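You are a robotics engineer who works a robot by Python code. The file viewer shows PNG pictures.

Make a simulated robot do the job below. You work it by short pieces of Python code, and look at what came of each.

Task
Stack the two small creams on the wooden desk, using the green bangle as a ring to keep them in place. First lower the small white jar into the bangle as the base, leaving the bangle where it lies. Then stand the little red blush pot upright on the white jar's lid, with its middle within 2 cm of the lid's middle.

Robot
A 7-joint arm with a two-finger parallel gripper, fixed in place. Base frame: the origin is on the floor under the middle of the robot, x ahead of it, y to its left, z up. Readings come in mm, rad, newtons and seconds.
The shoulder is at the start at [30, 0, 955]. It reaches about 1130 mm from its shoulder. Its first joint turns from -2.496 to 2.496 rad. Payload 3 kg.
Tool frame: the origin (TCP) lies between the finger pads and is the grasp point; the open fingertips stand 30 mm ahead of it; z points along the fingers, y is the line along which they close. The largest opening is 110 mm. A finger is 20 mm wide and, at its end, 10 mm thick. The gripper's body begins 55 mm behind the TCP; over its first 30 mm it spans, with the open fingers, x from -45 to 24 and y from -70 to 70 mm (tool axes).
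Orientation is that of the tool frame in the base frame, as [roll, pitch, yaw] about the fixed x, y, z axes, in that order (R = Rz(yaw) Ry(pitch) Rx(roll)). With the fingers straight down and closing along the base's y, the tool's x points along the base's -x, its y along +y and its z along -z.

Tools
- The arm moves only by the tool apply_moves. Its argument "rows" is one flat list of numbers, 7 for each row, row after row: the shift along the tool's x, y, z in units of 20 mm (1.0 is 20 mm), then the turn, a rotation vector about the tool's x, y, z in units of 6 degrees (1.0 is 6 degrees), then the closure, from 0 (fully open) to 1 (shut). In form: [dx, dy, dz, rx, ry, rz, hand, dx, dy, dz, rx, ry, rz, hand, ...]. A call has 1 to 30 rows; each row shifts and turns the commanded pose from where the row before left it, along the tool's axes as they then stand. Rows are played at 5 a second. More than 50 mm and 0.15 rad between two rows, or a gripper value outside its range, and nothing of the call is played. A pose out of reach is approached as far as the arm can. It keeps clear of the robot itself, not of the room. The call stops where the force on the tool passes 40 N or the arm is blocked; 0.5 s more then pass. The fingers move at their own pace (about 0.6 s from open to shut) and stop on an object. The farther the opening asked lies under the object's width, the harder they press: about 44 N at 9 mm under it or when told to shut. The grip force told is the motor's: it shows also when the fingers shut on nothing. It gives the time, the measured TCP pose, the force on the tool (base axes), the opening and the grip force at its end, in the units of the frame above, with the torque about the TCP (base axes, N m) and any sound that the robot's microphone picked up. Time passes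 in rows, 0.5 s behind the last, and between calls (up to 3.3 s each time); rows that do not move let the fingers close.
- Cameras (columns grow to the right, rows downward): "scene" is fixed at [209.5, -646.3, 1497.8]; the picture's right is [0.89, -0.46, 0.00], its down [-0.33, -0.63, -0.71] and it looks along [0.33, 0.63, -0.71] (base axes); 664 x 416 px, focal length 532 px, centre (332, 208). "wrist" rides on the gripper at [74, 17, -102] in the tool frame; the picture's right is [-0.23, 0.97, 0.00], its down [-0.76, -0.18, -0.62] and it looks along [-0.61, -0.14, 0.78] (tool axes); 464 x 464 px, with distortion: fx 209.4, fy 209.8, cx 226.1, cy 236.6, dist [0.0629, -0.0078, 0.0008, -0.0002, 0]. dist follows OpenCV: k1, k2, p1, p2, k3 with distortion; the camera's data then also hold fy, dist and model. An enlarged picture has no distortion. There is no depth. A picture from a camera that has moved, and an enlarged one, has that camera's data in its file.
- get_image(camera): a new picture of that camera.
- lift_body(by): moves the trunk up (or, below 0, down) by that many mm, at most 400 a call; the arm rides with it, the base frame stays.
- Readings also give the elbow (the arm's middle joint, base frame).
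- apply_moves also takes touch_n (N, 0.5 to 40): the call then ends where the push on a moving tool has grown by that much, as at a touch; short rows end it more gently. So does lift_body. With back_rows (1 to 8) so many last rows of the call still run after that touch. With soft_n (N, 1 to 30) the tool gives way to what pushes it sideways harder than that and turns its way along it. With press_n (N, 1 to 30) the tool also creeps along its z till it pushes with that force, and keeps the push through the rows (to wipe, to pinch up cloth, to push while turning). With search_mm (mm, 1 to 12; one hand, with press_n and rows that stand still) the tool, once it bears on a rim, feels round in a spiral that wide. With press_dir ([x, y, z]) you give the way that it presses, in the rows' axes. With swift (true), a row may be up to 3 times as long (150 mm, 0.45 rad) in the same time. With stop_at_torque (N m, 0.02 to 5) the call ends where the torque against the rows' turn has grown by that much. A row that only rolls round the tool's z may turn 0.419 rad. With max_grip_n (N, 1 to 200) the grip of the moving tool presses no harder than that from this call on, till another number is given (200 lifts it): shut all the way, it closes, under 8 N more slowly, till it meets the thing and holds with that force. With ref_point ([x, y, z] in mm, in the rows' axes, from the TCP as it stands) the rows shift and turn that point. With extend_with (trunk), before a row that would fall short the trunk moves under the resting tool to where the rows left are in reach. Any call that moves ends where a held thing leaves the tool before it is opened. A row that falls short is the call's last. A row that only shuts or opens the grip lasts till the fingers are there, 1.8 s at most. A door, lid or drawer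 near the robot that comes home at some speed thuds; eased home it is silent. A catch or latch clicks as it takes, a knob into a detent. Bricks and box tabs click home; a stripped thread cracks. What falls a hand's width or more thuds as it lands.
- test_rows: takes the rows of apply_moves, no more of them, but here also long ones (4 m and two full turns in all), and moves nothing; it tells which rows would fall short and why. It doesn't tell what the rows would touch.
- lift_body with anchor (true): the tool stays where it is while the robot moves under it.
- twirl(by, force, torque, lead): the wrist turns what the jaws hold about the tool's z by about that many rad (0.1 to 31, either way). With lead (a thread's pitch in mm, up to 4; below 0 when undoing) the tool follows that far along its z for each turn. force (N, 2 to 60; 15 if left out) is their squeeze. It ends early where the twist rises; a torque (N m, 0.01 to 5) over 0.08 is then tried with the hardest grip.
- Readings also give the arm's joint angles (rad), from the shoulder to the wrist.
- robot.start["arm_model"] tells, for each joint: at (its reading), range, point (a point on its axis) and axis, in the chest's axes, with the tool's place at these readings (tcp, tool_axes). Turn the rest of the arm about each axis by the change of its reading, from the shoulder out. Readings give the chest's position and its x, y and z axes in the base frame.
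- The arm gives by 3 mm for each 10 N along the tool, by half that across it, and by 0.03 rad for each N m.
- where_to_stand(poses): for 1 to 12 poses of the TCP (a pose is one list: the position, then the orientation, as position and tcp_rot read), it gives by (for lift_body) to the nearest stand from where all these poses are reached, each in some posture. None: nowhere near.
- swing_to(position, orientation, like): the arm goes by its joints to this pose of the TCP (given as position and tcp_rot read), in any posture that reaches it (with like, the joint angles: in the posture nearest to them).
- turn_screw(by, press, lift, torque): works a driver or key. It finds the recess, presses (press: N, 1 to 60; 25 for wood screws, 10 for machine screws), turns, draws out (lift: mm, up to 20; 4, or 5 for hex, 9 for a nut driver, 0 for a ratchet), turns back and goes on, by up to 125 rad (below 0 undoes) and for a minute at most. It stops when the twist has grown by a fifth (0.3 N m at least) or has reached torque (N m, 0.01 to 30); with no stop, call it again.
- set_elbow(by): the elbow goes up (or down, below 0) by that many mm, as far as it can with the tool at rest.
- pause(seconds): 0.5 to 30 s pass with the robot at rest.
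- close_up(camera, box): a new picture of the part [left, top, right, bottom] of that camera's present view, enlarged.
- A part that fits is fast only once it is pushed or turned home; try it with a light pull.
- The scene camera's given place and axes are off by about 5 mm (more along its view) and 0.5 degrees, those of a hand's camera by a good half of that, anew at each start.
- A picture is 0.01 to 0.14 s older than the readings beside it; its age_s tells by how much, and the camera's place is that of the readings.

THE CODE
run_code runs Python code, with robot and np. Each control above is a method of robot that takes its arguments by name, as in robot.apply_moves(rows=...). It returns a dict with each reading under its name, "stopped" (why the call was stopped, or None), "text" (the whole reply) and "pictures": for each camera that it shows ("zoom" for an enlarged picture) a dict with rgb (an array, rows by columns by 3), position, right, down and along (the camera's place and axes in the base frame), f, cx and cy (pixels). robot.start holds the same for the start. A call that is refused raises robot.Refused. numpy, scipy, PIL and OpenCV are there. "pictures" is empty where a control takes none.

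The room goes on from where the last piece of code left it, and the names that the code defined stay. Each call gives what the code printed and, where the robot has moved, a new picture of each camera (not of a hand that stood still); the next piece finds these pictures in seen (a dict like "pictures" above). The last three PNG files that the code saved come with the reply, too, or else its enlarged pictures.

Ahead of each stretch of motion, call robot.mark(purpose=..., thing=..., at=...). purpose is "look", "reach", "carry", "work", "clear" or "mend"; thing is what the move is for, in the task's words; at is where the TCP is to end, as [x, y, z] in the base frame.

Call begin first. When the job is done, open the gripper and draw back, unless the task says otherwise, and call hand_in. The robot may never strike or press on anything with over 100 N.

Request:
begin()

```text
The code runs in /workdir/runs/start0.
clock: 0.0
position: [552.4, -210.0, 1029.3]
tcp_rot: [-3.141, -0.001, 3.14]
contact_force: [-0.1, -0.7, 0.3]
torque: [0.02, 0.01, -0.02]
finger_gap: 110.0
finger_force: 0.1
joint angles: [0.377, 0.202, 0.005, 0.354, -0.01, 0.372, -0.379]
elbow: [368.0, -139.5, 1406.6]
trunk travel left (down, up): [-333.0, 157.0]
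chest position: [0.9, 1.0, 1038.5]
chest axes: [[1.0, -0.0002, -0.0006], [0.0002, 1.0, 0.0], [0.0006, 0.0, 1.0]]
at 0 s; pictures: scene, wrist
```

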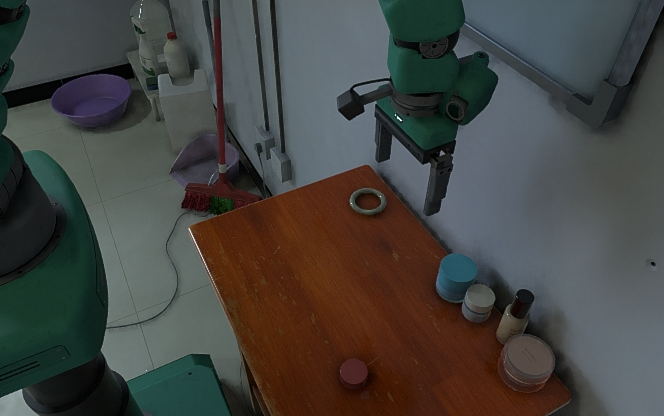

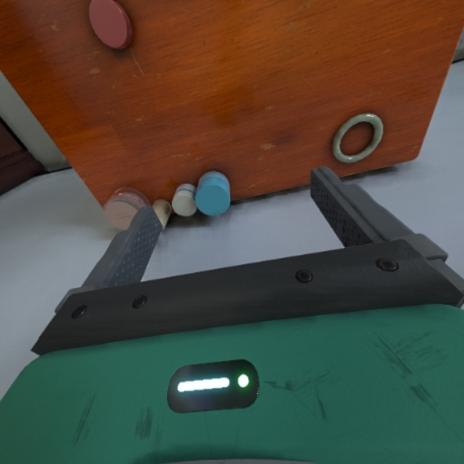

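```python
from PIL import Image
import json
print({k:v for k,v in robot.start.items() if k not in('pictures',)})
for c,p in robot.start['pictures'].items():
    print(c,{k:v for k,v in p.items() if k!='rgb'})
Z={}
for n,b in dict(jars=[420,240,570,400],bangle=[330,170,410,230],pot=[320,345,390,405]).items():
    r=robot.close_up(camera='scene',box=b)
    p=r['pictures']['zoom']; Z[n]=p
    print(n,p['rgb'].shape,{k:v for k,v in p.items() if k!='rgb'})
    Image.fromarray(p['rgb']).save(f'{n}.png')
```

```text
{'stopped': None, 'text': 'clock: 0.0\nposition: [552.4, -210.0, 1029.3]\ntcp_rot: [-3.141, -0.001, 3.14]\ncontact_force: [-0.1, -0.7, 0.3]\ntorque: [0.02, 0.01, -0.02]\nfinger_gap: 110.0\nfinger_force: 0.1\njoint angles: [0.377, 0.202, 0.005, 0.354, -0.01, 0.372, -0.379]\nelbow: [368.0, -139.5, 1406.6]\ntrunk travel left (down, up): [-333.0, 157.0]\nchest position: [0.9, 1.0, 1038.5]\nchest axes: [[1.0, -0.0002, -0.0006], [0.0002, 1.0, 0.0], [0.0006, 0.0, 1.0]]', 'clock': 0.0, 'position': [552.4, -210.0, 1029.3], 'tcp_rot': [-3.141, -0.001, 3.14], 'contact_force': [-0.1, -0.7, 0.3], 'torque': [0.02, 0.01, -0.02], 'finger_gap': 110.0, 'finger_force': 0.1, 'joint angles': [0.377, 0.202, 0.005, 0.354, -0.01, 0.372, -0.379], 'elbow': [368.0, -139.5, 1406.6], 'trunk travel left (down, up)': [-333.0, 157.0], 'chest position': [0.9, 1.0, 1038.5], 'chest axes': [[1.0, -0.0002, -0.0006], [0.0002, 1.0, 0.0], [0.0006, 0.0, 1.0]], 'arm_model': {'at': [0.37699, 0.20211, 0.00593, 0.35517, -0.011, 0.37123, -0.37874], 'range': [[-2.46091, 2.46091], [-0.41888, 0.64577], [-0.62832, 0.62832], [-0.29671, 0.64577], [-2.86234, 2.86234], [-0.68068, 0.68068], [-3.00197, 3.00197]], 'point': [[29.4, 0.0, -83.5], [69.1, -15.7, 138.2], [145.1, -46.3, 256.5], [368.4, -137.7, 367.8], [428.5, -161.6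, 336.1], [550.8, -210.3, 188.3], [550.9, -210.3, 128.3]], 'axis': [[0.0006, 0.0, -1.0], [1.1044, 2.7893, 0.0005], [1.5286, -0.605, -1.139], [1.4976, 3.7088, 0.0399], [0.8343, -0.3321, -0.4401], [1.1099, 2.7871, 0.0004], [0.0013, -0.0004, -1.0]], 'slides': [False, False, False, False, False, False, False], 'tcp': [551.0, -210.3, -6.7], 'tool_axes': [[-1.0, 0.0002, -0.0013], [0.0002, 1.0, -0.0004], [0.0013, -0.0004, -1.0]]}}
scene {'position': array([ 209.5, -646.3, 1497.8]), 'right': array([ 0.8854, -0.4647,  0.    ]), 'down': array([-0.3287, -0.6262, -0.707 ]), 'along': array([ 0.3286,  0.626 , -0.7073]), 'f': 531.7, 'cx': 332.0, 'cy': 208.0, 'age_s': 0.076}
wrist {'position': array([ 479.3, -193.5, 1132.2]), 'right': array([ 2.277e-01,  9.738e-01, -6.000e-04]), 'down': array([ 0.761 , -0.1776,  0.624 ]), 'along': array([ 0.6075, -0.1426, -0.7814]), 'f': 209.4, 'cx': 226.1, 'cy': 236.6, 'fy': 209.8, 'dist': array([ 0.0629, -0.0078,  0.0008, -0.0002,  0.    ]), 'model': 'radial', 'age_s': 0.02}
jars (416, 664, 3) {'position': array([ 209.5, -646.3, 1497.8]), 'right': array([ 0.8854, -0.4647,  0.    ]), 'down': array([-0.3287, -0.6262, -0.707 ]), 'along': array([ 0.3286,  0.626 , -0.7073]), 'f': 1382.3, 'cx': -91.8, 'cy': -83.2, 'age_s': 0.076}
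bangle (416, 664, 3) {'position': array([ 209.5, -646.3, 1497.8]), 'right': array([ 0.8854, -0.4647,  0.    ]), 'down': array([-0.3287, -0.6262, -0.707 ]), 'along': array([ 0.3286,  0.626 , -0.7073]), 'f': 3686.3, 'cx': 68.5, 'cy': 263.5, 'age_s': 0.076}
pot (416, 664, 3) {'position': array([ 209.5, -646.3, 1497.8]), 'right': array([ 0.8854, -0.4647,  0.    ]), 'down': array([-0.3287, -0.6262, -0.707 ]), 'along': array([ 0.3286,  0.626 , -0.7073]), 'f': 3686.3, 'cx': 172.5, 'cy': -949.9, 'age_s': 0.076}
at 0 s; pictures: jars.png, bangle.png, pot.png
```

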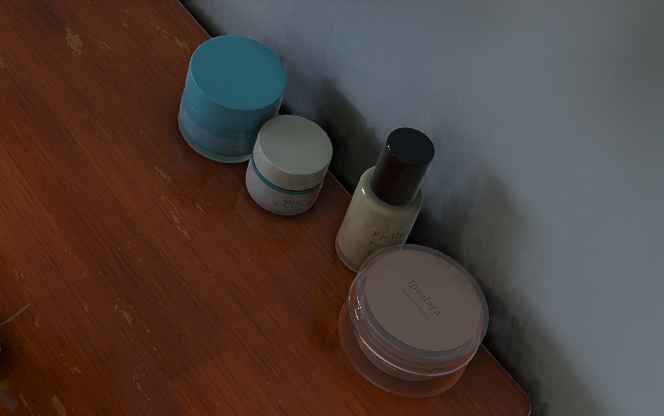

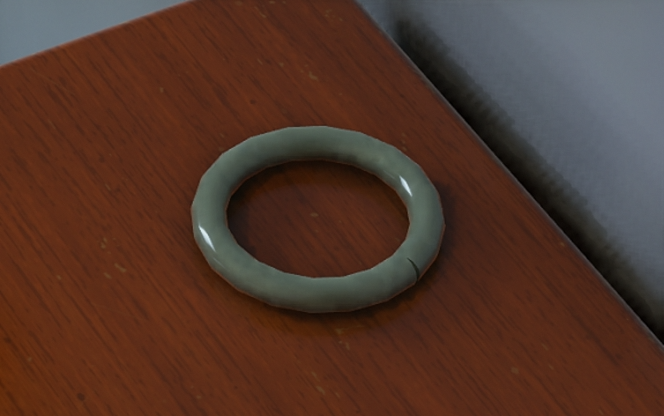

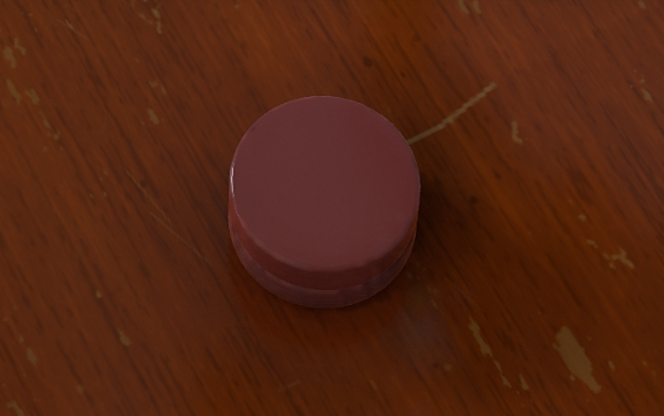

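```python
def zoom(n,cam,b,gain=1.0):
    r=robot.close_up(camera=cam,box=b)
    p=r['pictures']['zoom']; Z[n]=p
    print(n,p['rgb'].shape,{k:v for k,v in p.items() if k!='rgb'})
    im=p['rgb']
    if gain!=1.0: im=(255*(im/255.)**(1/gain)).astype(np.uint8)
    Image.fromarray(im).save(f'{n}.png')
    return p
zoom('wjars','wrist',[140,150,250,260],1.3)
zoom('wbangle','wrist',[315,95,400,180],1.3)
zoom('sjar','scene',[425,250,545,340],1.5)
```

```text
wjars (464, 464, 3) {'position': array([ 479.3, -193.5, 1132.2]), 'right': array([ 2.277e-01,  9.738e-01, -6.000e-04]), 'down': array([ 0.761 , -0.1776,  0.624 ]), 'along': array([ 0.6075, -0.1426, -0.7814]), 'f': 891.3, 'cx': 362.2, 'cy': 364.4, 'age_s': 0.02}
wbangle (464, 464, 3) {'position': array([ 479.3, -193.5, 1132.2]), 'right': array([ 2.277e-01,  9.738e-01, -6.000e-04]), 'down': array([ 0.761 , -0.1776,  0.624 ]), 'along': array([ 0.6075, -0.1426, -0.7814]), 'f': 1179.4, 'cx': -481.5, 'cy': 770.4, 'age_s': 0.02}
sjar (416, 664, 3) {'position': array([ 209.5, -646.3, 1497.8]), 'right': array([ 0.8854, -0.4647,  0.    ]), 'down': array([-0.3287, -0.6262, -0.707 ]), 'along': array([ 0.3286,  0.626 , -0.7073]), 'f': 2457.5, 'cx': -375.2, 'cy': -194.1, 'age_s': 0.076}
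at 0 s; pictures: wjars.png, wbangle.png, sjar.png
```

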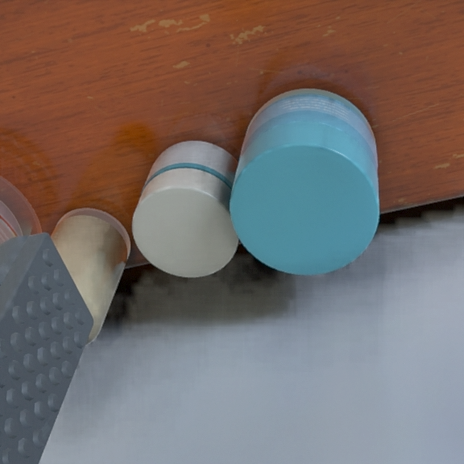

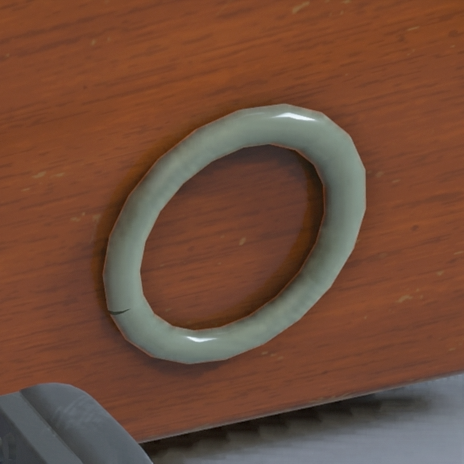

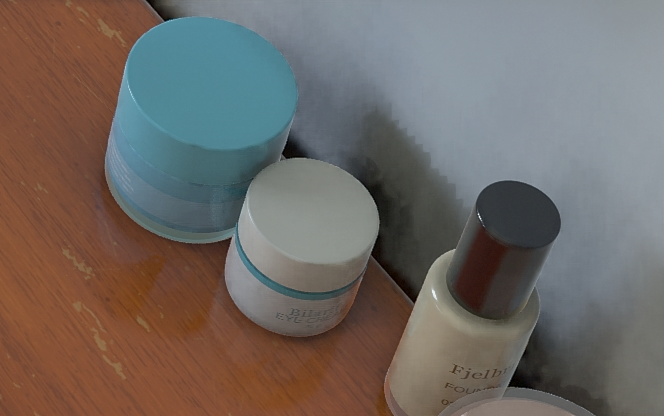

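```python
import cv2
from scipy.spatial.transform import Rotation as Rot
def ray(p,u,v):
    if p.get('dist') is not None:
        K=np.array([[p['f'],0,p['cx']],[0,p['fy'],p['cy']],[0,0,1]])
        x,y=cv2.undistortPoints(np.array([[[u,v]]],float),K,np.array(p['dist']))[0,0]
    else: x,y=(u-p['cx'])/p['f'],(v-p['cy'])/p['f']
    d=x*np.array(p['right'])+y*np.array(p['down'])+np.array(p['along'])
    return np.array(p['position'],float),d/np.linalg.norm(d)
def proj(p,P):
    P=np.atleast_2d(P)-p['position']
    c=np.stack([P@p['right'],P@p['down'],P@p['along']],1)
    if p.get('dist') is not None:
        K=np.array([[p['f'],0,p['cx']],[0,p['fy'],p['cy']],[0,0,1]])
        return cv2.projectPoints(c,np.zeros(3),np.zeros(3),K,np.array(p['dist']))[0][:,0]
    return np.stack([p['f']*c[:,0]/c[:,2]+p['cx'],p['f']*c[:,1]/c[:,2]+p['cy']],1)
def tri(*rs):
    A=sum(np.eye(3)-np.outer(d,d) for o,d in rs); b=sum((np.eye(3)-np.outer(d,d))@o for o,d in rs)
    X=np.linalg.solve(A,b)
    return X.round(1),[round(float(np.linalg.norm(np.cross(X-o,d))),1) for o,d in rs]
def onz(p,u,v,z):
    o,d=ray(p,u,v); return o+d*(z-o[2])/d[2]
S0=robot.start['pictures']['scene'];W0=robot.start['pictures']['wrist']
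print('white',tri(ray(Z['sjar'],313,211),ray(Z['wjars'],186,232)))
print('blue',tri(ray(Z['sjar'],212,83),ray(Z['wjars'],305,210)))
print('bangle',tri(ray(Z['bangle'],318,218),ray(Z['wbangle'],234,235)))
print('crack',tri(ray(Z['bangle'],413,266),ray(Z['wbangle'],120,312)))
print('spot',tri(ray(Z['bangle'],314,215),ray(Z['wbangle'],242,241)))
print('pot',tri(ray(Z['pot'],326,183),ray(W0,108,22)))
print('corner',tri(ray(S0,368,165),ray(W0,418,157)))
zoom('wpot','wrist',[70,0,160,90],1.3)
zoom('sdesk','scene',[180,140,600,416],1.5)
zoom('wdesk','wrist',[130,0,380,250],1.3)
```

```text
white (array([ 652.9, -312.3,  796.7]), [1.0, 1.0])
blue (array([ 648.6, -257.3,  808.4]), [1.3, 1.3])
bangle (array([621.1, -10.3, 761.1]), [2.5, 2.5])
crack (array([635.3, -41.1, 762.3]), [1.4, 1.4])
spot (array([624.3,  -4.9, 756.3]), [1.6, 1.6])
pot (array([ 416.1, -320.9,  772.6]), [0.9, 0.9])
corner (array([686.9, 102.3, 744.6]), [3.7, 3.7])
wpot (464, 464, 3) {'position': array([ 479.3, -193.5, 1132.2]), 'right': array([ 2.277e-01,  9.738e-01, -6.000e-04]), 'down': array([ 0.761 , -0.1776,  0.624 ]), 'along': array([ 0.6075, -0.1426, -0.7814]), 'f': 1125.8, 'cx': 797.8, 'cy': 1203.9, 'age_s': 0.02}
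sdesk (416, 664, 3) {'position': array([ 209.5, -646.3, 1497.8]), 'right': array([ 0.8854, -0.4647,  0.    ]), 'down': array([-0.3287, -0.6262, -0.707 ]), 'along': array([ 0.3286,  0.626 , -0.7073]), 'f': 801.4, 'cx': 244.6, 'cy': 102.5, 'age_s': 0.076}
wdesk (464, 464, 3) {'position': array([ 479.3, -193.5, 1132.2]), 'right': array([ 2.277e-01,  9.738e-01, -6.000e-04]), 'down': array([ 0.761 , -0.1776,  0.624 ]), 'along': array([ 0.6075, -0.1426, -0.7814]), 'f': 397.8, 'cx': 180.0, 'cy': 428.4, 'age_s': 0.02}
at 0 s; pictures: wpot.png, sdesk.png, wdesk.png
```

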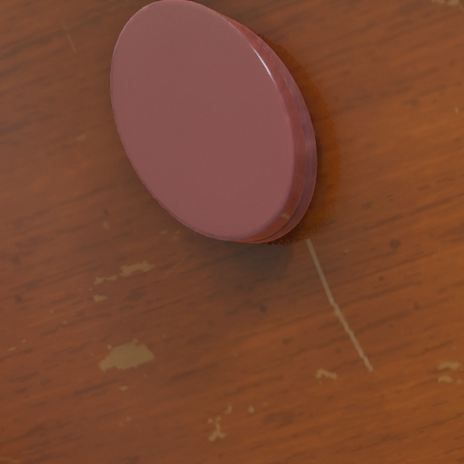

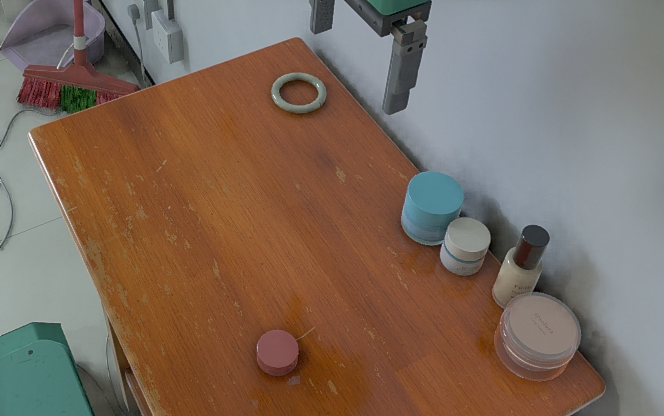

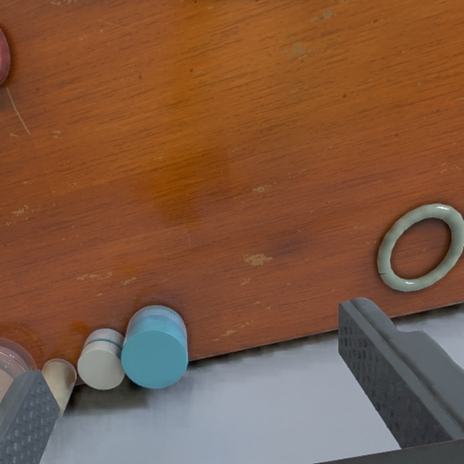

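```python
print('scratch end',tri(ray(Z['pot'],494,85),ray(Z['wpot'],371,369)))
print('blot',tri(ray(Z['pot'],575,358),ray(Z['wpot'],129,355)))
print('mark',tri(ray(Z['pot'],516,132),ray(Z['wpot'],326,374)))
print('blot2',tri(ray(Z['sdesk'],341,175),ray(Z['wdesk'],257,259)))
print('pot top',tri(ray(Z['pot'],326,183),ray(Z['wpot'],203,119)))
zoom('sfloor','scene',[190,90,330,220],1.6)
zoom('sboard','scene',[440,0,664,140],1.6)
zoom('shand','scene',[320,0,520,230],1.6)
```

```text
scratch end (array([ 466.6, -309.5,  753.5]), [0.5, 0.5])
blot (array([ 449. , -371.6,  753. ]), [0.5, 0.5])
mark (array([ 464.9, -321.7,  753.9]), [0.5, 0.5])
blot2 (array([ 599.5, -150. ,  752.7]), [1.6, 1.6])
pot top (array([ 416.1, -320.6,  772.1]), [1.1, 1.1])
sfloor (416, 664, 3) {'position': array([ 209.5, -646.3, 1497.8]), 'right': array([ 0.8854, -0.4647,  0.    ]), 'down': array([-0.3287, -0.6262, -0.707 ]), 'along': array([ 0.3286,  0.626 , -0.7073]), 'f': 1701.3, 'cx': 562.4, 'cy': 377.6, 'age_s': 0.076}
sboard (416, 664, 3) {'position': array([ 209.5, -646.3, 1497.8]), 'right': array([ 0.8854, -0.4647,  0.    ]), 'down': array([-0.3287, -0.6262, -0.707 ]), 'along': array([ 0.3286,  0.626 , -0.7073]), 'f': 1576.0, 'cx': -320.1, 'cy': 616.6, 'age_s': 0.076}
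shand (416, 664, 3) {'position': array([ 209.5, -646.3, 1497.8]), 'right': array([ 0.8854, -0.4647,  0.    ]), 'down': array([-0.3287, -0.6262, -0.707 ]), 'along': array([ 0.3286,  0.626 , -0.7073]), 'f': 961.6, 'cx': 172.8, 'cy': 376.2, 'age_s': 0.076}
at 0 s; pictures: sfloor.png, sboard.png, shand.png
```

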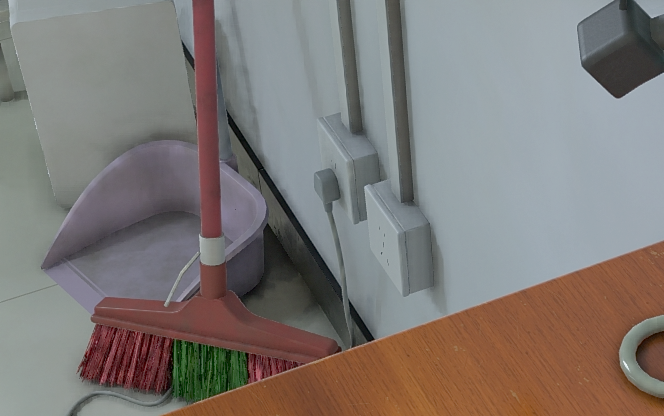

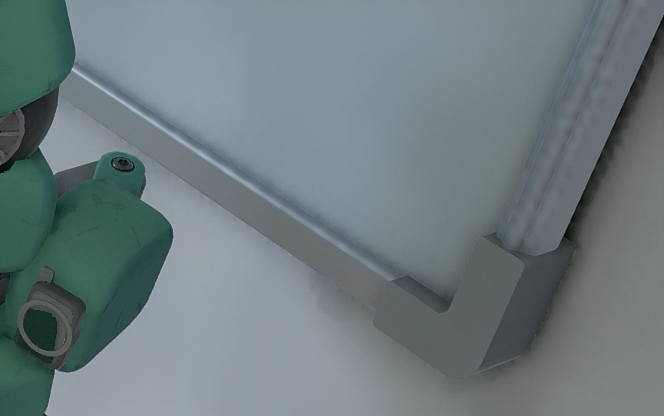

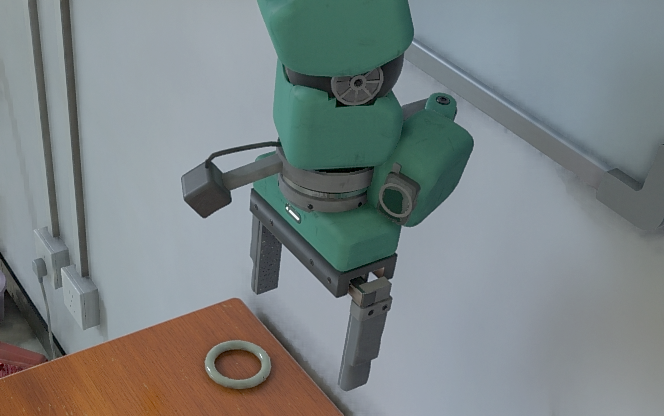

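```python
np.set_printoptions(suppress=True,precision=2)
p=Z['sfloor']
print('skirt bottom',onz(p,268,226,0),onz(p,340,338,0))
for z in (80,100,120): print('skirt top',z,onz(p,229,114,z),onz(p,373,338,z))
p=Z['sdesk']
for uv in [(301,38),(415,164),(497,259),(605,385),(30,132),(140,414)]: print(uv,onz(p,*uv,753))
p=Z['wdesk']
for uv in [(190,360),(338,329),(400,317),(463,302)]: print(uv,onz(p,*uv,753))
print(onz(Z['wjars'],382,213,753),onz(Z['wjars'],460,196,753),onz(Z['wjars'],130,267,753))
def onx(p,u,v,x):
    o,d=ray(p,u,v); return o+d*(x-o[0])/d[0]
for x in (690,700,710,720):
    print(x,'board',onx(Z['sboard'],530,350,x),onx(Z['sboard'],460,378,x-25),onx(Z['sboard'],70,100,x-25))
def circ(c,r,z,n=72):
    t=np.linspace(0,2*np.pi,n); return np.stack([c[0]+r*np.cos(t),c[1]+r*np.sin(t),np.full(n,z)],1)
def overlay(p,curves,name,gain=1.5,s=2):
    im=(255*(p['rgb']/255.)**(1/gain)).astype(np.uint8)
    im=cv2.resize(im,None,fx=s,fy=s,interpolation=cv2.INTER_CUBIC)
    for c in curves:
        uv=(proj(p,c)*s*16).astype(np.int32)
        cv2.polylines(im,[uv],False,(255,255,0),1,cv2.LINE_AA,4)
    Image.fromarray(im).save(name)
def fitc(p,pts,z):
    P=np.array([onz(p,u,v,z)[:2] for u,v in pts])
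    A=np.c_[2*P,np.ones(len(P))]; s=np.linalg.lstsq(A,(P**2).sum(1),rcond=None)[0]
    r=np.sqrt(s[2]+s[0]**2+s[1]**2); return s[:2],round(r,2),np.std(np.linalg.norm(P-s[:2],axis=1)).round(2)
print('white',fitc(Z['sjar'],[(300,158),(379,220),(325,264),(248,200),(360,182),(265,240)],797),fitc(Z['wjars'],[(133,228),(185,277),(180,188),(238,240),(150,262)],797))
print('blue',fitc(Z['sjar'],[(200,17),(297,90),(220,150),(126,75),(270,44),(150,123)],808),fitc(Z['wjars'],[(230,205),(305,274),(379,210),(300,146)],808))
print('pot',fitc(Z['pot'],[(325,96),(420,180),(232,180),(326,270)],772))
print('bottle base',fitc(Z['jars'],[(336,243),(341,260),(356,272),(337,235)],753),fitc(Z['wjars'],[(53,232),(65,214),(88,208),(115,219),(130,245)],753))
for z in (830,840,850,860): print('cap',fitc(Z['sjar'],[(476,208),(512,181),(560,220),(525,249)],z))
cs=[circ((653,-312.3),22,797),circ((653,-312.3),22,753),circ((648.6,-257.3),30,808),circ((648.6,-257.3),30,753)]
overlay(Z['sjar'],cs,'o1.png');overlay(Z['wjars'],cs,'o2.png')
```

```text
skirt bottom [ 685.31 1125.61    0.  ] [687.58 874.22  -0.  ]
skirt top 80 [ 698.15 1284.61   80.  ] [697.29 774.51  80.  ]
skirt top 100 [ 691.26 1257.37  100.  ] [690.41 754.47 100.  ]
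skirt top 120 [ 684.36 1230.14  120.  ] [683.53 734.42 120.  ]
(301, 38) [687.45  90.82 753.  ]
(415, 164) [ 690.32 -177.71  753.  ]
(497, 259) [ 688.14 -331.45  753.  ]
(605, 385) [ 685.18 -493.47  753.  ]
(30, 132) [290.15  92.47 753.  ]
(140, 414) [ 274.17 -310.15  753.  ]
(190, 360) [ 685.12 -230.87  753.  ]
(338, 329) [684.68 -76.79 753.  ]
(400, 317) [685.58 -16.81 753.  ]
(463, 302) [683.46  41.2  753.  ]
[ 685.82 -232.3   753.  ] [ 685.35 -194.42  753.  ] [ 686.89 -361.75  753.  ]
690 board [ 690.   -377.96 1170.12] [ 665.   -372.55 1162.98] [ 665.   -148.6  1167.35]
700 board [ 700.   -372.38 1163.3 ] [ 675.   -366.54 1155.63] [ 675.   -137.67 1160.09]
710 board [ 710.   -366.8  1156.48] [ 685.   -360.53 1148.28] [ 685.   -126.74 1152.84]
720 board [ 720.   -361.21 1149.66] [ 695.   -354.52 1140.93] [ 695.   -115.82 1145.58]
white (array([ 654.03, -312.04]), np.float64(22.33), np.float64(0.14)) (array([ 652.75, -312.44]), np.float64(22.28), np.float64(0.19))
blue (array([ 650.28, -256.35]), np.float64(30.19), np.float64(0.18)) (array([ 648.72, -257.55]), np.float64(30.01), np.float64(0.49))
pot (array([ 417.28, -320.84]), np.float64(20.04), np.float64(0.01))
bottle base (array([ 670.58, -373.59]), np.float64(18.7), np.float64(0.22)) (array([ 669.02, -374.39]), np.float64(18.58), np.float64(0.13))
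cap (array([ 691.8 , -360.54]), np.float64(13.54), np.float64(0.1))
cap (array([ 684.57, -364.82]), np.float64(13.34), np.float64(0.1))
cap (array([ 677.35, -369.1 ]), np.float64(13.14), np.float64(0.1))
cap (array([ 670.13, -373.38]), np.float64(12.93), np.float64(0.1))
at 0 s; pictures: o1.png, o2.png
```

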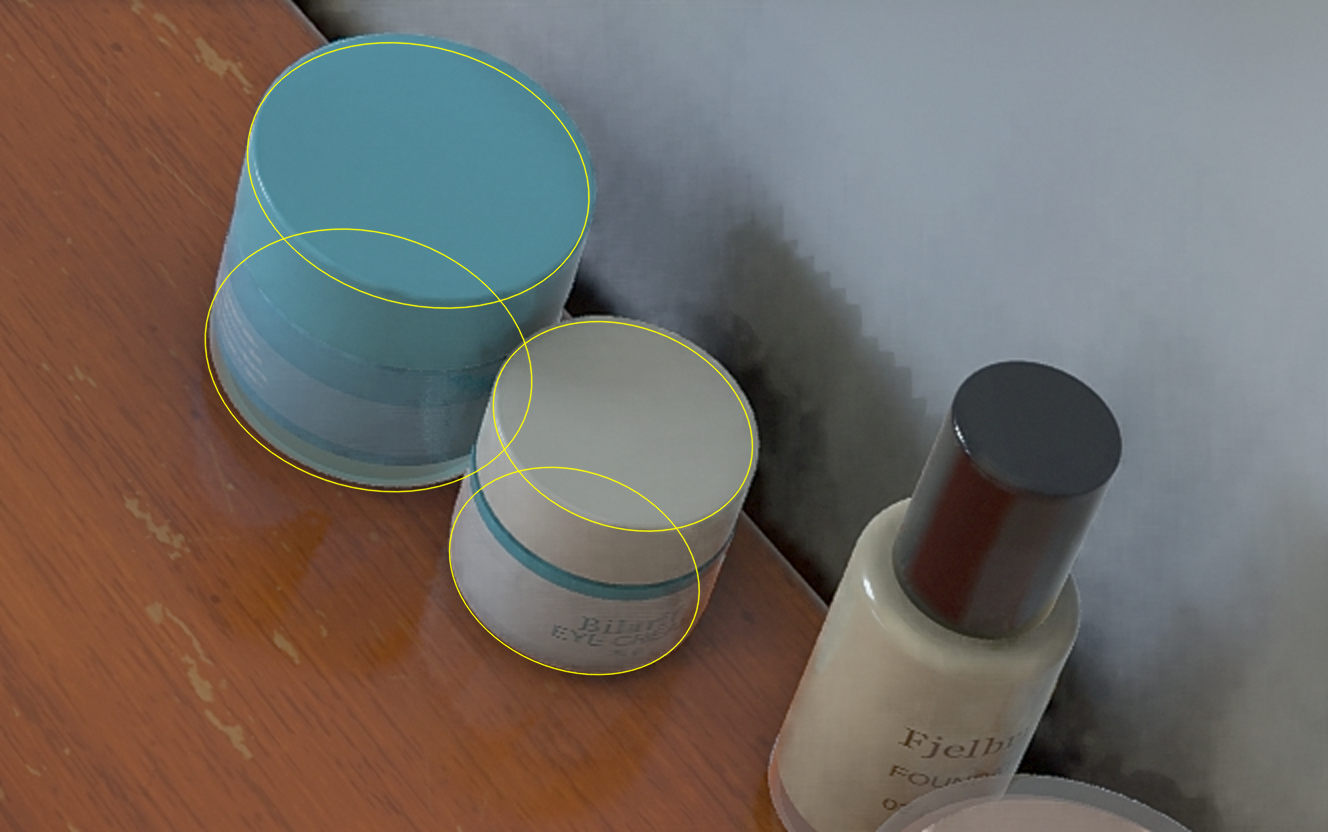

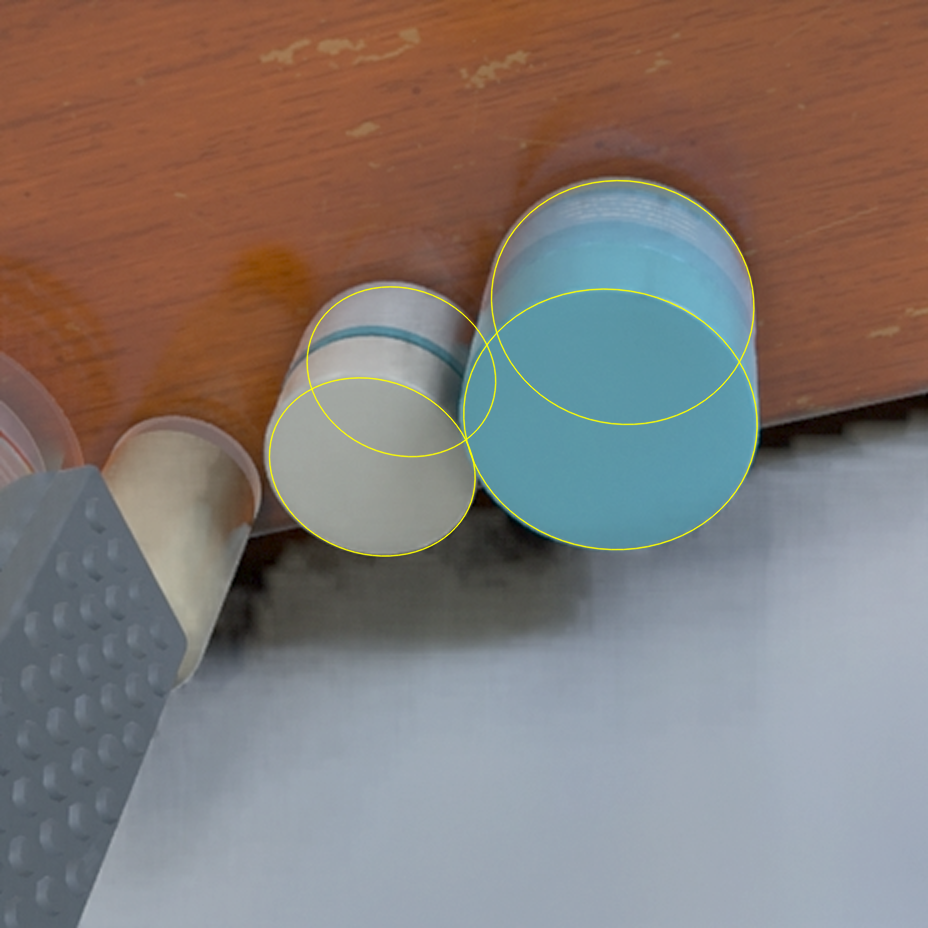

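```python
zoom('sw1','scene',[440,225,580,345]); zoom('ww1','wrist',[160,170,280,290])
def rect(p,x,ys,zs):
    Y,Zz=np.meshgrid(ys,zs); P=np.stack([np.full(Y.size,x),Y.ravel(),Zz.ravel()],1)
    uv=proj(p,P).astype(np.float32)
    im=cv2.remap(p['rgb'],uv[:,0].reshape(Y.shape),uv[:,1].reshape(Y.shape),cv2.INTER_CUBIC)
    return im
ys=np.arange(-200,-400,-0.4); zs=np.arange(860,730,-0.4)
rows=[]
for x in (690,700,710):
    a=rect(Z['sw1'],x,ys,zs); b=rect(Z['ww1'],x,ys,zs)
    a=np.clip(a*1.9,0,255).astype(np.uint8); b=np.clip(b*1.3,0,255).astype(np.uint8)
    rows.append(np.hstack([a,b]))
Image.fromarray(np.vstack(rows)).save('sweep.png')
print(tri(ray(Z['sjar'],378,113),ray(Z['wjars'],294,307)))
zoom('sg1','scene',[345,85,475,220],1.9)
zoom('sg2','scene',[330,20,510,140],1.9)
Image.fromarray(np.vstack(rows)).save('sweep.png')
```

```text
sw1 (416, 664, 3) {'position': array([ 209.5, -646.3, 1497.8]), 'right': array([ 0.89, -0.46,  0.  ]), 'down': array([-0.33, -0.63, -0.71]), 'along': array([ 0.33,  0.63, -0.71]), 'f': 1843.1, 'cx': -285.1, 'cy': -58.9, 'age_s': 0.076}
ww1 (464, 464, 3) {'position': array([ 479.3, -193.5, 1132.2]), 'right': array([ 0.23,  0.97, -0.  ]), 'down': array([ 0.76, -0.18,  0.62]), 'along': array([ 0.61, -0.14, -0.78]), 'f': 813.6, 'cx': 255.2, 'cy': 257.3, 'age_s': 0.02}
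(array([ 711.6, -281.5,  781.3]), [1.0, 1.0])
sg1 (416, 664, 3) {'position': array([ 209.5, -646.3, 1497.8]), 'right': array([ 0.89, -0.46,  0.  ]), 'down': array([-0.33, -0.63, -0.71]), 'along': array([ 0.33,  0.63, -0.71]), 'f': 1638.3, 'cx': 91.6, 'cy': 379.0, 'age_s': 0.076}
sg2 (416, 664, 3) {'position': array([ 209.5, -646.3, 1497.8]), 'right': array([ 0.89, -0.46,  0.  ]), 'down': array([-0.33, -0.63, -0.71]), 'along': array([ 0.33,  0.63, -0.71]), 'f': 1843.1, 'cx': 26.9, 'cy': 651.7, 'age_s': 0.076}
at 0 s; pictures: sg1.png, sg2.png, sweep.png
```

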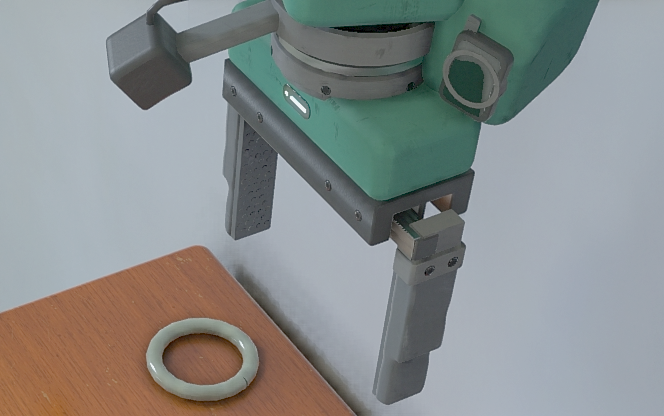

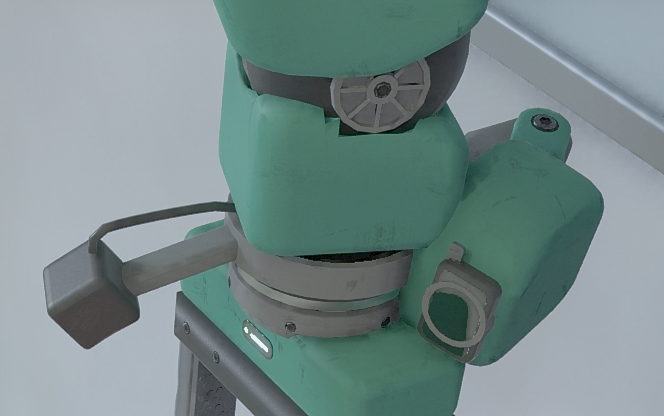

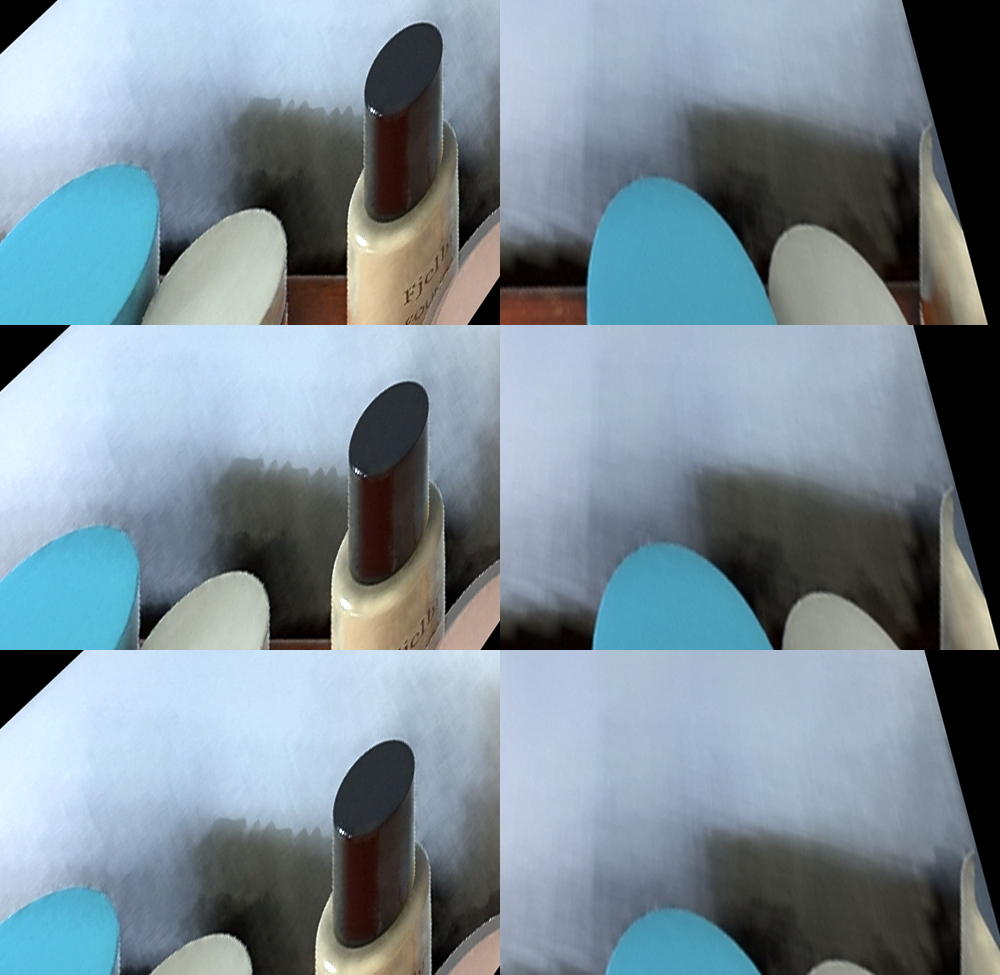

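```python
st=robot.start
def pose(r): return np.array(r['position'],float),Rot.from_euler('xyz',r['tcp_rot']).as_matrix()
P0,R0=pose(st)
def ontool(p,u,v,ax,val,P=None,R=None):
    P=P0 if P is None else P; R=R0 if R is None else R
    o,d=ray(p,u,v); o=R.T@(o-P); d=R.T@d
    return (o+d*(val-o[ax])/d[ax]).round(1)
print('plate',[ontool(W0,u,v,0,24) for u,v in [(32,350),(70,295),(405,239),(463,297)]])
print('tips',[ontool(W0,u,v,0,10) for u,v in [(311,169),(324,166),(152,207),(141,208),(340,180),(358,185),(415,234),(428,235),(447,257),(56,308),(70,289),(82,286),(117,234)]])
g=Z['sg1']
print('scene plate near', [ontool(g,u,v,0,24) for u,v in [(372,245),(379,207),(223,96),(226,60)]])
print('scene plate side z-55', [ontool(g,u,v,2,-55) for u,v in [(372,245),(467,210)]])
print('scene tips z30', [ontool(g,u,v,2,30) for u,v in [(374,390),(386,405),(423,391),(226,229),(236,240),(270,228)]])
def box(x0,x1,y0,y1,z0,z1):
    c=lambda i,j,k:[(x0,x1)[i],(y0,y1)[j],(z0,z1)[k]]
    seq=[(0,0,0),(1,0,0),(1,1,0),(0,1,0),(0,0,0),(0,0,1),(1,0,1),(1,0,0),(1,0,1),(1,1,1),(1,1,0),(1,1,1),(0,1,1),(0,1,0),(0,1,1),(0,0,1)]
    return np.array([c(*s) for s in seq],float)
B=[box(-24,24,-62,62,-75,-55),box(-10,10,-65,-55,-45,30),box(-10,10,55,65,-45,30)]
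overlay(g,[b@R0.T+P0 for b in B],'o1.png',1.9)
zoom('wf','wrist',[290,140,464,314],1.6);zoom('wf2','wrist',[10,190,184,364],1.6)
overlay(g,[b@R0.T+P0 for b in B],'o1.png',1.9)
```

```text
plate [array([ 24. , -50.6, -74.3]), array([ 24. , -51.1, -56.4]), array([ 24. ,  56.7, -55.3]), array([ 24. ,  55.9, -74.2])]
tips [array([10. , 58.4, 32.6]), array([10. , 66.3, 32.6]), array([ 10. , -52.2,  27.1]), array([ 10. , -61.2,  29. ]), array([10. , 67.2, 10.5]), array([10. , 72.3,  1.4]), array([ 10. ,  72.3, -40.1]), array([ 10. ,  75.4, -41.6]), array([ 10. ,  73.4, -52.2]), array([ 10. , -72.7, -49.2]), array([ 10. , -72.7, -39.4]), array([ 10. , -67.1, -38.9]), array([ 10. , -67.2,   0.4])]
scene plate near [array([ 24. , -60.5, -60. ]), array([ 24., -61., -79.]), array([ 24. ,  50.8, -59.4]), array([ 24. ,  50.4, -77.9])]
scene plate side z-55 [array([ 20.1, -55.9, -55. ]), array([-25.7, -55.6, -55. ])]
scene tips z30 [array([  7.5, -57.1,  30. ]), array([  8.1, -66.8,  30. ]), array([-10.8, -67.3,  30. ]), array([ 8.3, 64.3, 30. ]), array([ 8.3, 55.2, 30. ]), array([-10.5,  55.3,  30. ])]
wf (464, 464, 3) {'position': array([ 479.3, -193.5, 1132.2]), 'right': array([ 0.23,  0.97, -0.  ]), 'down': array([ 0.76, -0.18,  0.62]), 'along': array([ 0.61, -0.14, -0.78]), 'f': 568.3, 'cx': -148.2, 'cy': 257.3, 'age_s': 0.02}
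wf2 (464, 464, 3) {'position': array([ 479.3, -193.5, 1132.2]), 'right': array([ 0.23,  0.97, -0.  ]), 'down': array([ 0.76, -0.18,  0.62]), 'along': array([ 0.61, -0.14, -0.78]), 'f': 570.4, 'cx': 566.9, 'cy': 126.0, 'age_s': 0.02}
at 0 s; pictures: wf.png, wf2.png, o1.png
```

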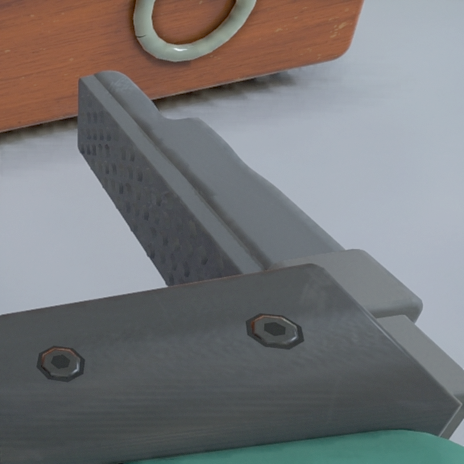

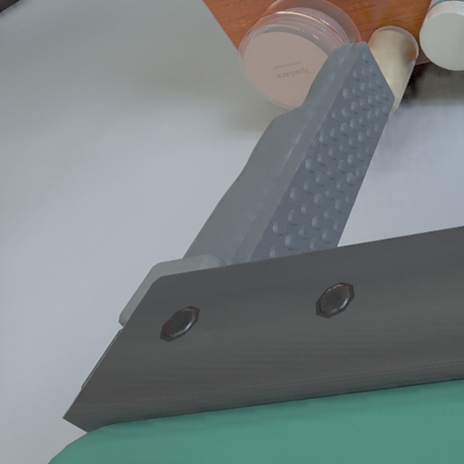

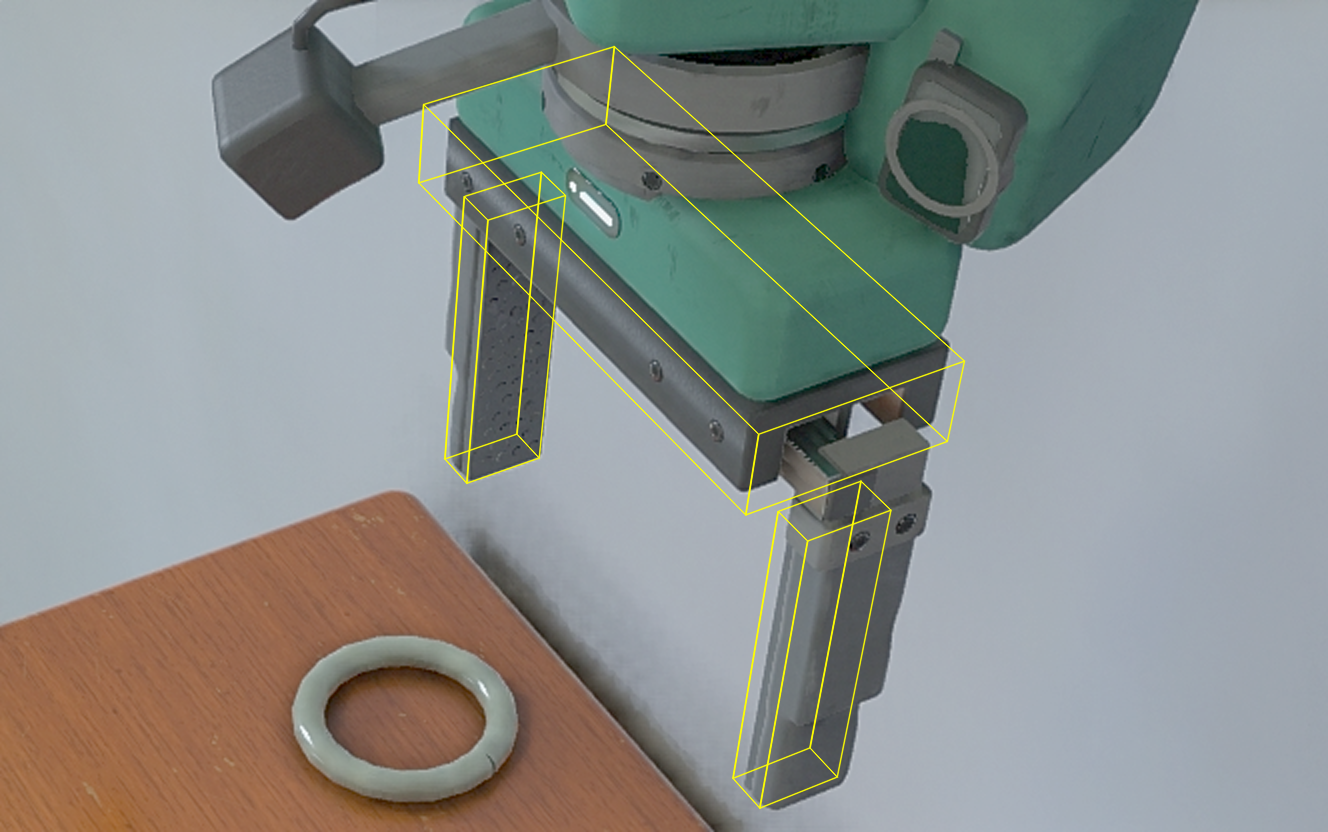

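```python
g2=Z['sg2']
for y in (0,-20,-35,-50):
    print(y,[ontool(g2,u,v,1,y) for u,v in [(480,366),(565,290),(603,200),(545,122),(452,314),(500,150)]])
print('wrist joint',proj(g2,np.array([551.7,-209.3,1226.8])), 'hub',ontool(g2,382,90,2,-195))
# rectified desk views for feature matching
def rectz(p,z,xs,ys):
    Y,X=np.meshgrid(ys,xs); P=np.stack([X.ravel(),Y.ravel(),np.full(X.size,z)],1)
    uv=proj(p,P).astype(np.float32)
    u=uv[:,0].reshape(X.shape);v=uv[:,1].reshape(X.shape)
    h,w=p['rgb'].shape[:2]
    return cv2.remap(p['rgb'],u-0.5,v-0.5,cv2.INTER_CUBIC),((u>1)&(v>1)&(u<w-1)&(v<h-1))
zoom('wtipL','wrist',[110,185,190,265],1.6);zoom('wtipR','wrist',[290,145,370,225],1.6);zoom('wplate','wrist',[0,0,464,464],1.6)
```

```text
0 [array([-84.9,   0. , -40.4]), array([-120.5,    0. ,  -64.2]), array([-128.7,    0. , -101.4]), array([ -91.,    0., -143.]), array([-65.4,  -0. , -70.7]), array([ -72.7,   -0. , -136.9])]
-20 [array([-65.4, -20. , -59.9]), array([-99.3, -20. , -82.7]), array([-107.1,  -20. , -118.1]), array([ -71.2,  -20. , -157.8]), array([-46.7, -20. , -88.9]), array([ -53.7,  -20. , -152. ])]
-35 [array([-50.7, -35. , -74.6]), array([-83.4, -35. , -96.6]), array([ -91. ,  -35. , -130.7]), array([ -56.3,  -35. , -169. ]), array([ -32.7,  -35. , -102.5]), array([ -39.5,  -35. , -163.4])]
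-50 [array([-36. , -50. , -89.3]), array([ -67.5,  -50. , -110.4]), array([ -74.8,  -50. , -143.3]), array([ -41.4,  -50. , -180.1]), array([ -18.7,  -50. , -116.2]), array([ -25.2,  -50. , -174.7])]
wrist joint [[345.66  31.04]] hub [   9.8  -32.  -195. ]
wtipL (464, 464, 3) {'position': array([ 479.3, -193.5, 1132.2]), 'right': array([ 0.23,  0.97, -0.  ]), 'down': array([ 0.76, -0.18,  0.62]), 'along': array([ 0.61, -0.14, -0.78]), 'f': 1222.4, 'cx': 669.6, 'cy': 298.8, 'age_s': 0.02}
wtipR (464, 464, 3) {'position': array([ 479.3, -193.5, 1132.2]), 'right': array([ 0.23,  0.97, -0.  ]), 'down': array([ 0.76, -0.18,  0.62]), 'along': array([ 0.61, -0.14, -0.78]), 'f': 1234.5, 'cx': -366.7, 'cy': 530.8, 'age_s': 0.02}
wplate (464, 464, 3) {'position': array([ 479.3, -193.5, 1132.2]), 'right': array([ 0.23,  0.97, -0.  ]), 'down': array([ 0.76, -0.18,  0.62]), 'along': array([ 0.61, -0.14, -0.78]), 'f': 221.8, 'cx': 226.4, 'cy': 236.6, 'age_s': 0.02}
at 0 s; pictures: wtipL.png, wtipR.png, wplate.png
```

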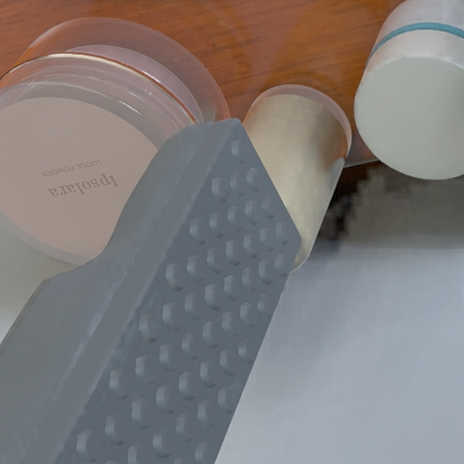

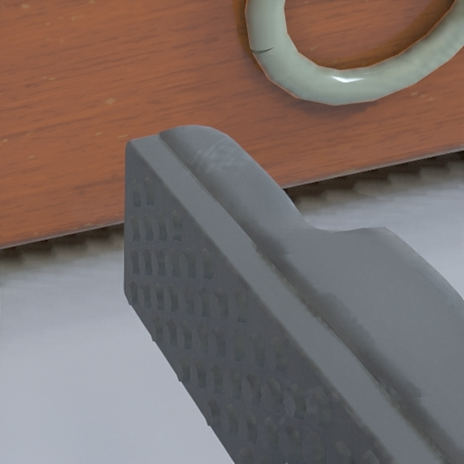

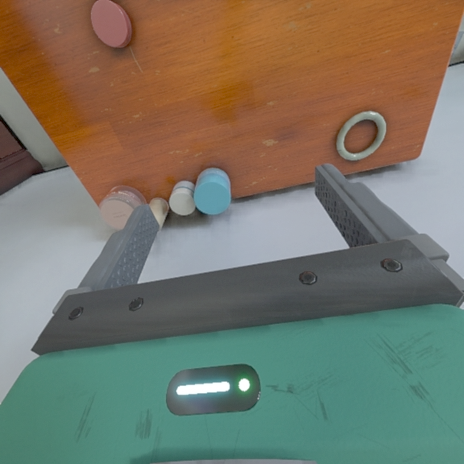

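```python
from scipy.optimize import least_squares
def cz(cam,b):
    return robot.close_up(camera=cam,box=[int(x) for x in b])['pictures']['zoom']
def tile(cam,full,P,half):
    uv=proj(full,np.array(P,float))[0]; h,w=full['rgb'].shape[:2]
    if not(half*0.6<uv[0]<w-half*0.6 and half*0.6<uv[1]<h-half*0.6): return None
    return cz(cam,[max(0,uv[0]-half),max(0,uv[1]-half),min(w,uv[0]+half),min(h,uv[1]+half)])
def hp(im):
    g=im[...,1].astype(np.float32); g=cv2.GaussianBlur(g,(0,0),1.2); return (g-cv2.GaussianBlur(g,(0,0),8))/(cv2.GaussianBlur(g,(0,0),8)+5)
M=[]
for x in (370,420,470,520,570,600,660):
  for y in (-370,-310,-250,-200,-150,-100,-50,0,55):
    if x>620 and (y<-210 or -70<y<40): continue
    if x>560 and -70<y<40: continue
    if x<450 and -350<y<-280: continue
    a=tile('scene',S0,(x,y,753),34); b=tile('wrist',W0,(x,y,753),38)
    if a is None or b is None: continue
    d=np.arange(-28,28.1,0.4)
    A,ma=rectz(a,753,x+d,y+d); Bm,mb=rectz(b,753,x+d,y+d)
    if ma.mean()<0.98 or mb.mean()<0.98: continue
    c=cv2.matchTemplate(hp(A),hp(Bm)[25:-25,25:-25],cv2.TM_CCOEFF_NORMED)
    _,mx,_,(j,i)=cv2.minMaxLoc(c)
    dx,dy=(i-25)*0.4,(j-25)*0.4
    print(x,y,round(mx,2),round(dx,1),round(dy,1))
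    if mx>0.6: M.append((a,proj(a,np.array([x+dx,y+dy,753.]))[0],b,proj(b,np.array([x,y,753.]))[0],(x,y)))
print(len(M))
Image.fromarray(S0['rgb']).save('s0.png')
```

```text
470 -370 0.96 0.8 0.0
470 -310 0.98 1.2 0.0
470 -250 0.98 1.6 0.0
470 -200 0.97 2.0 0.0
470 -150 0.94 2.4 0.4
520 -370 0.97 0.8 -0.4
520 -310 0.97 1.2 -0.4
520 -250 0.96 1.6 -0.4
520 -200 0.97 2.0 0.0
520 -150 0.95 2.4 0.0
520 -100 0.95 2.8 0.0
520 -50 0.94 3.2 0.4
520 0 0.96 3.2 0.8
520 55 0.96 3.6 1.2
570 -370 0.96 0.8 -0.8
570 -310 0.98 1.2 -0.8
570 -250 0.96 1.6 -0.8
570 -200 0.95 2.0 -0.4
570 -150 0.94 2.4 -0.4
570 -100 0.94 2.8 -0.4
570 55 0.91 4.0 0.8
600 -370 0.87 0.8 -0.8
600 -310 0.91 1.2 -0.8
600 -250 0.91 2.0 -0.8
600 -200 0.93 2.0 -0.8
600 -150 0.98 2.4 -0.8
600 -100 0.95 2.8 -0.4
600 55 0.91 4.0 0.8
660 -200 0.28 2.4 -0.8
660 -150 0.94 2.8 -0.8
660 -100 0.92 3.2 -0.8
660 55 0.93 4.4 0.0
31
at 0 s; pictures: s0.png
```

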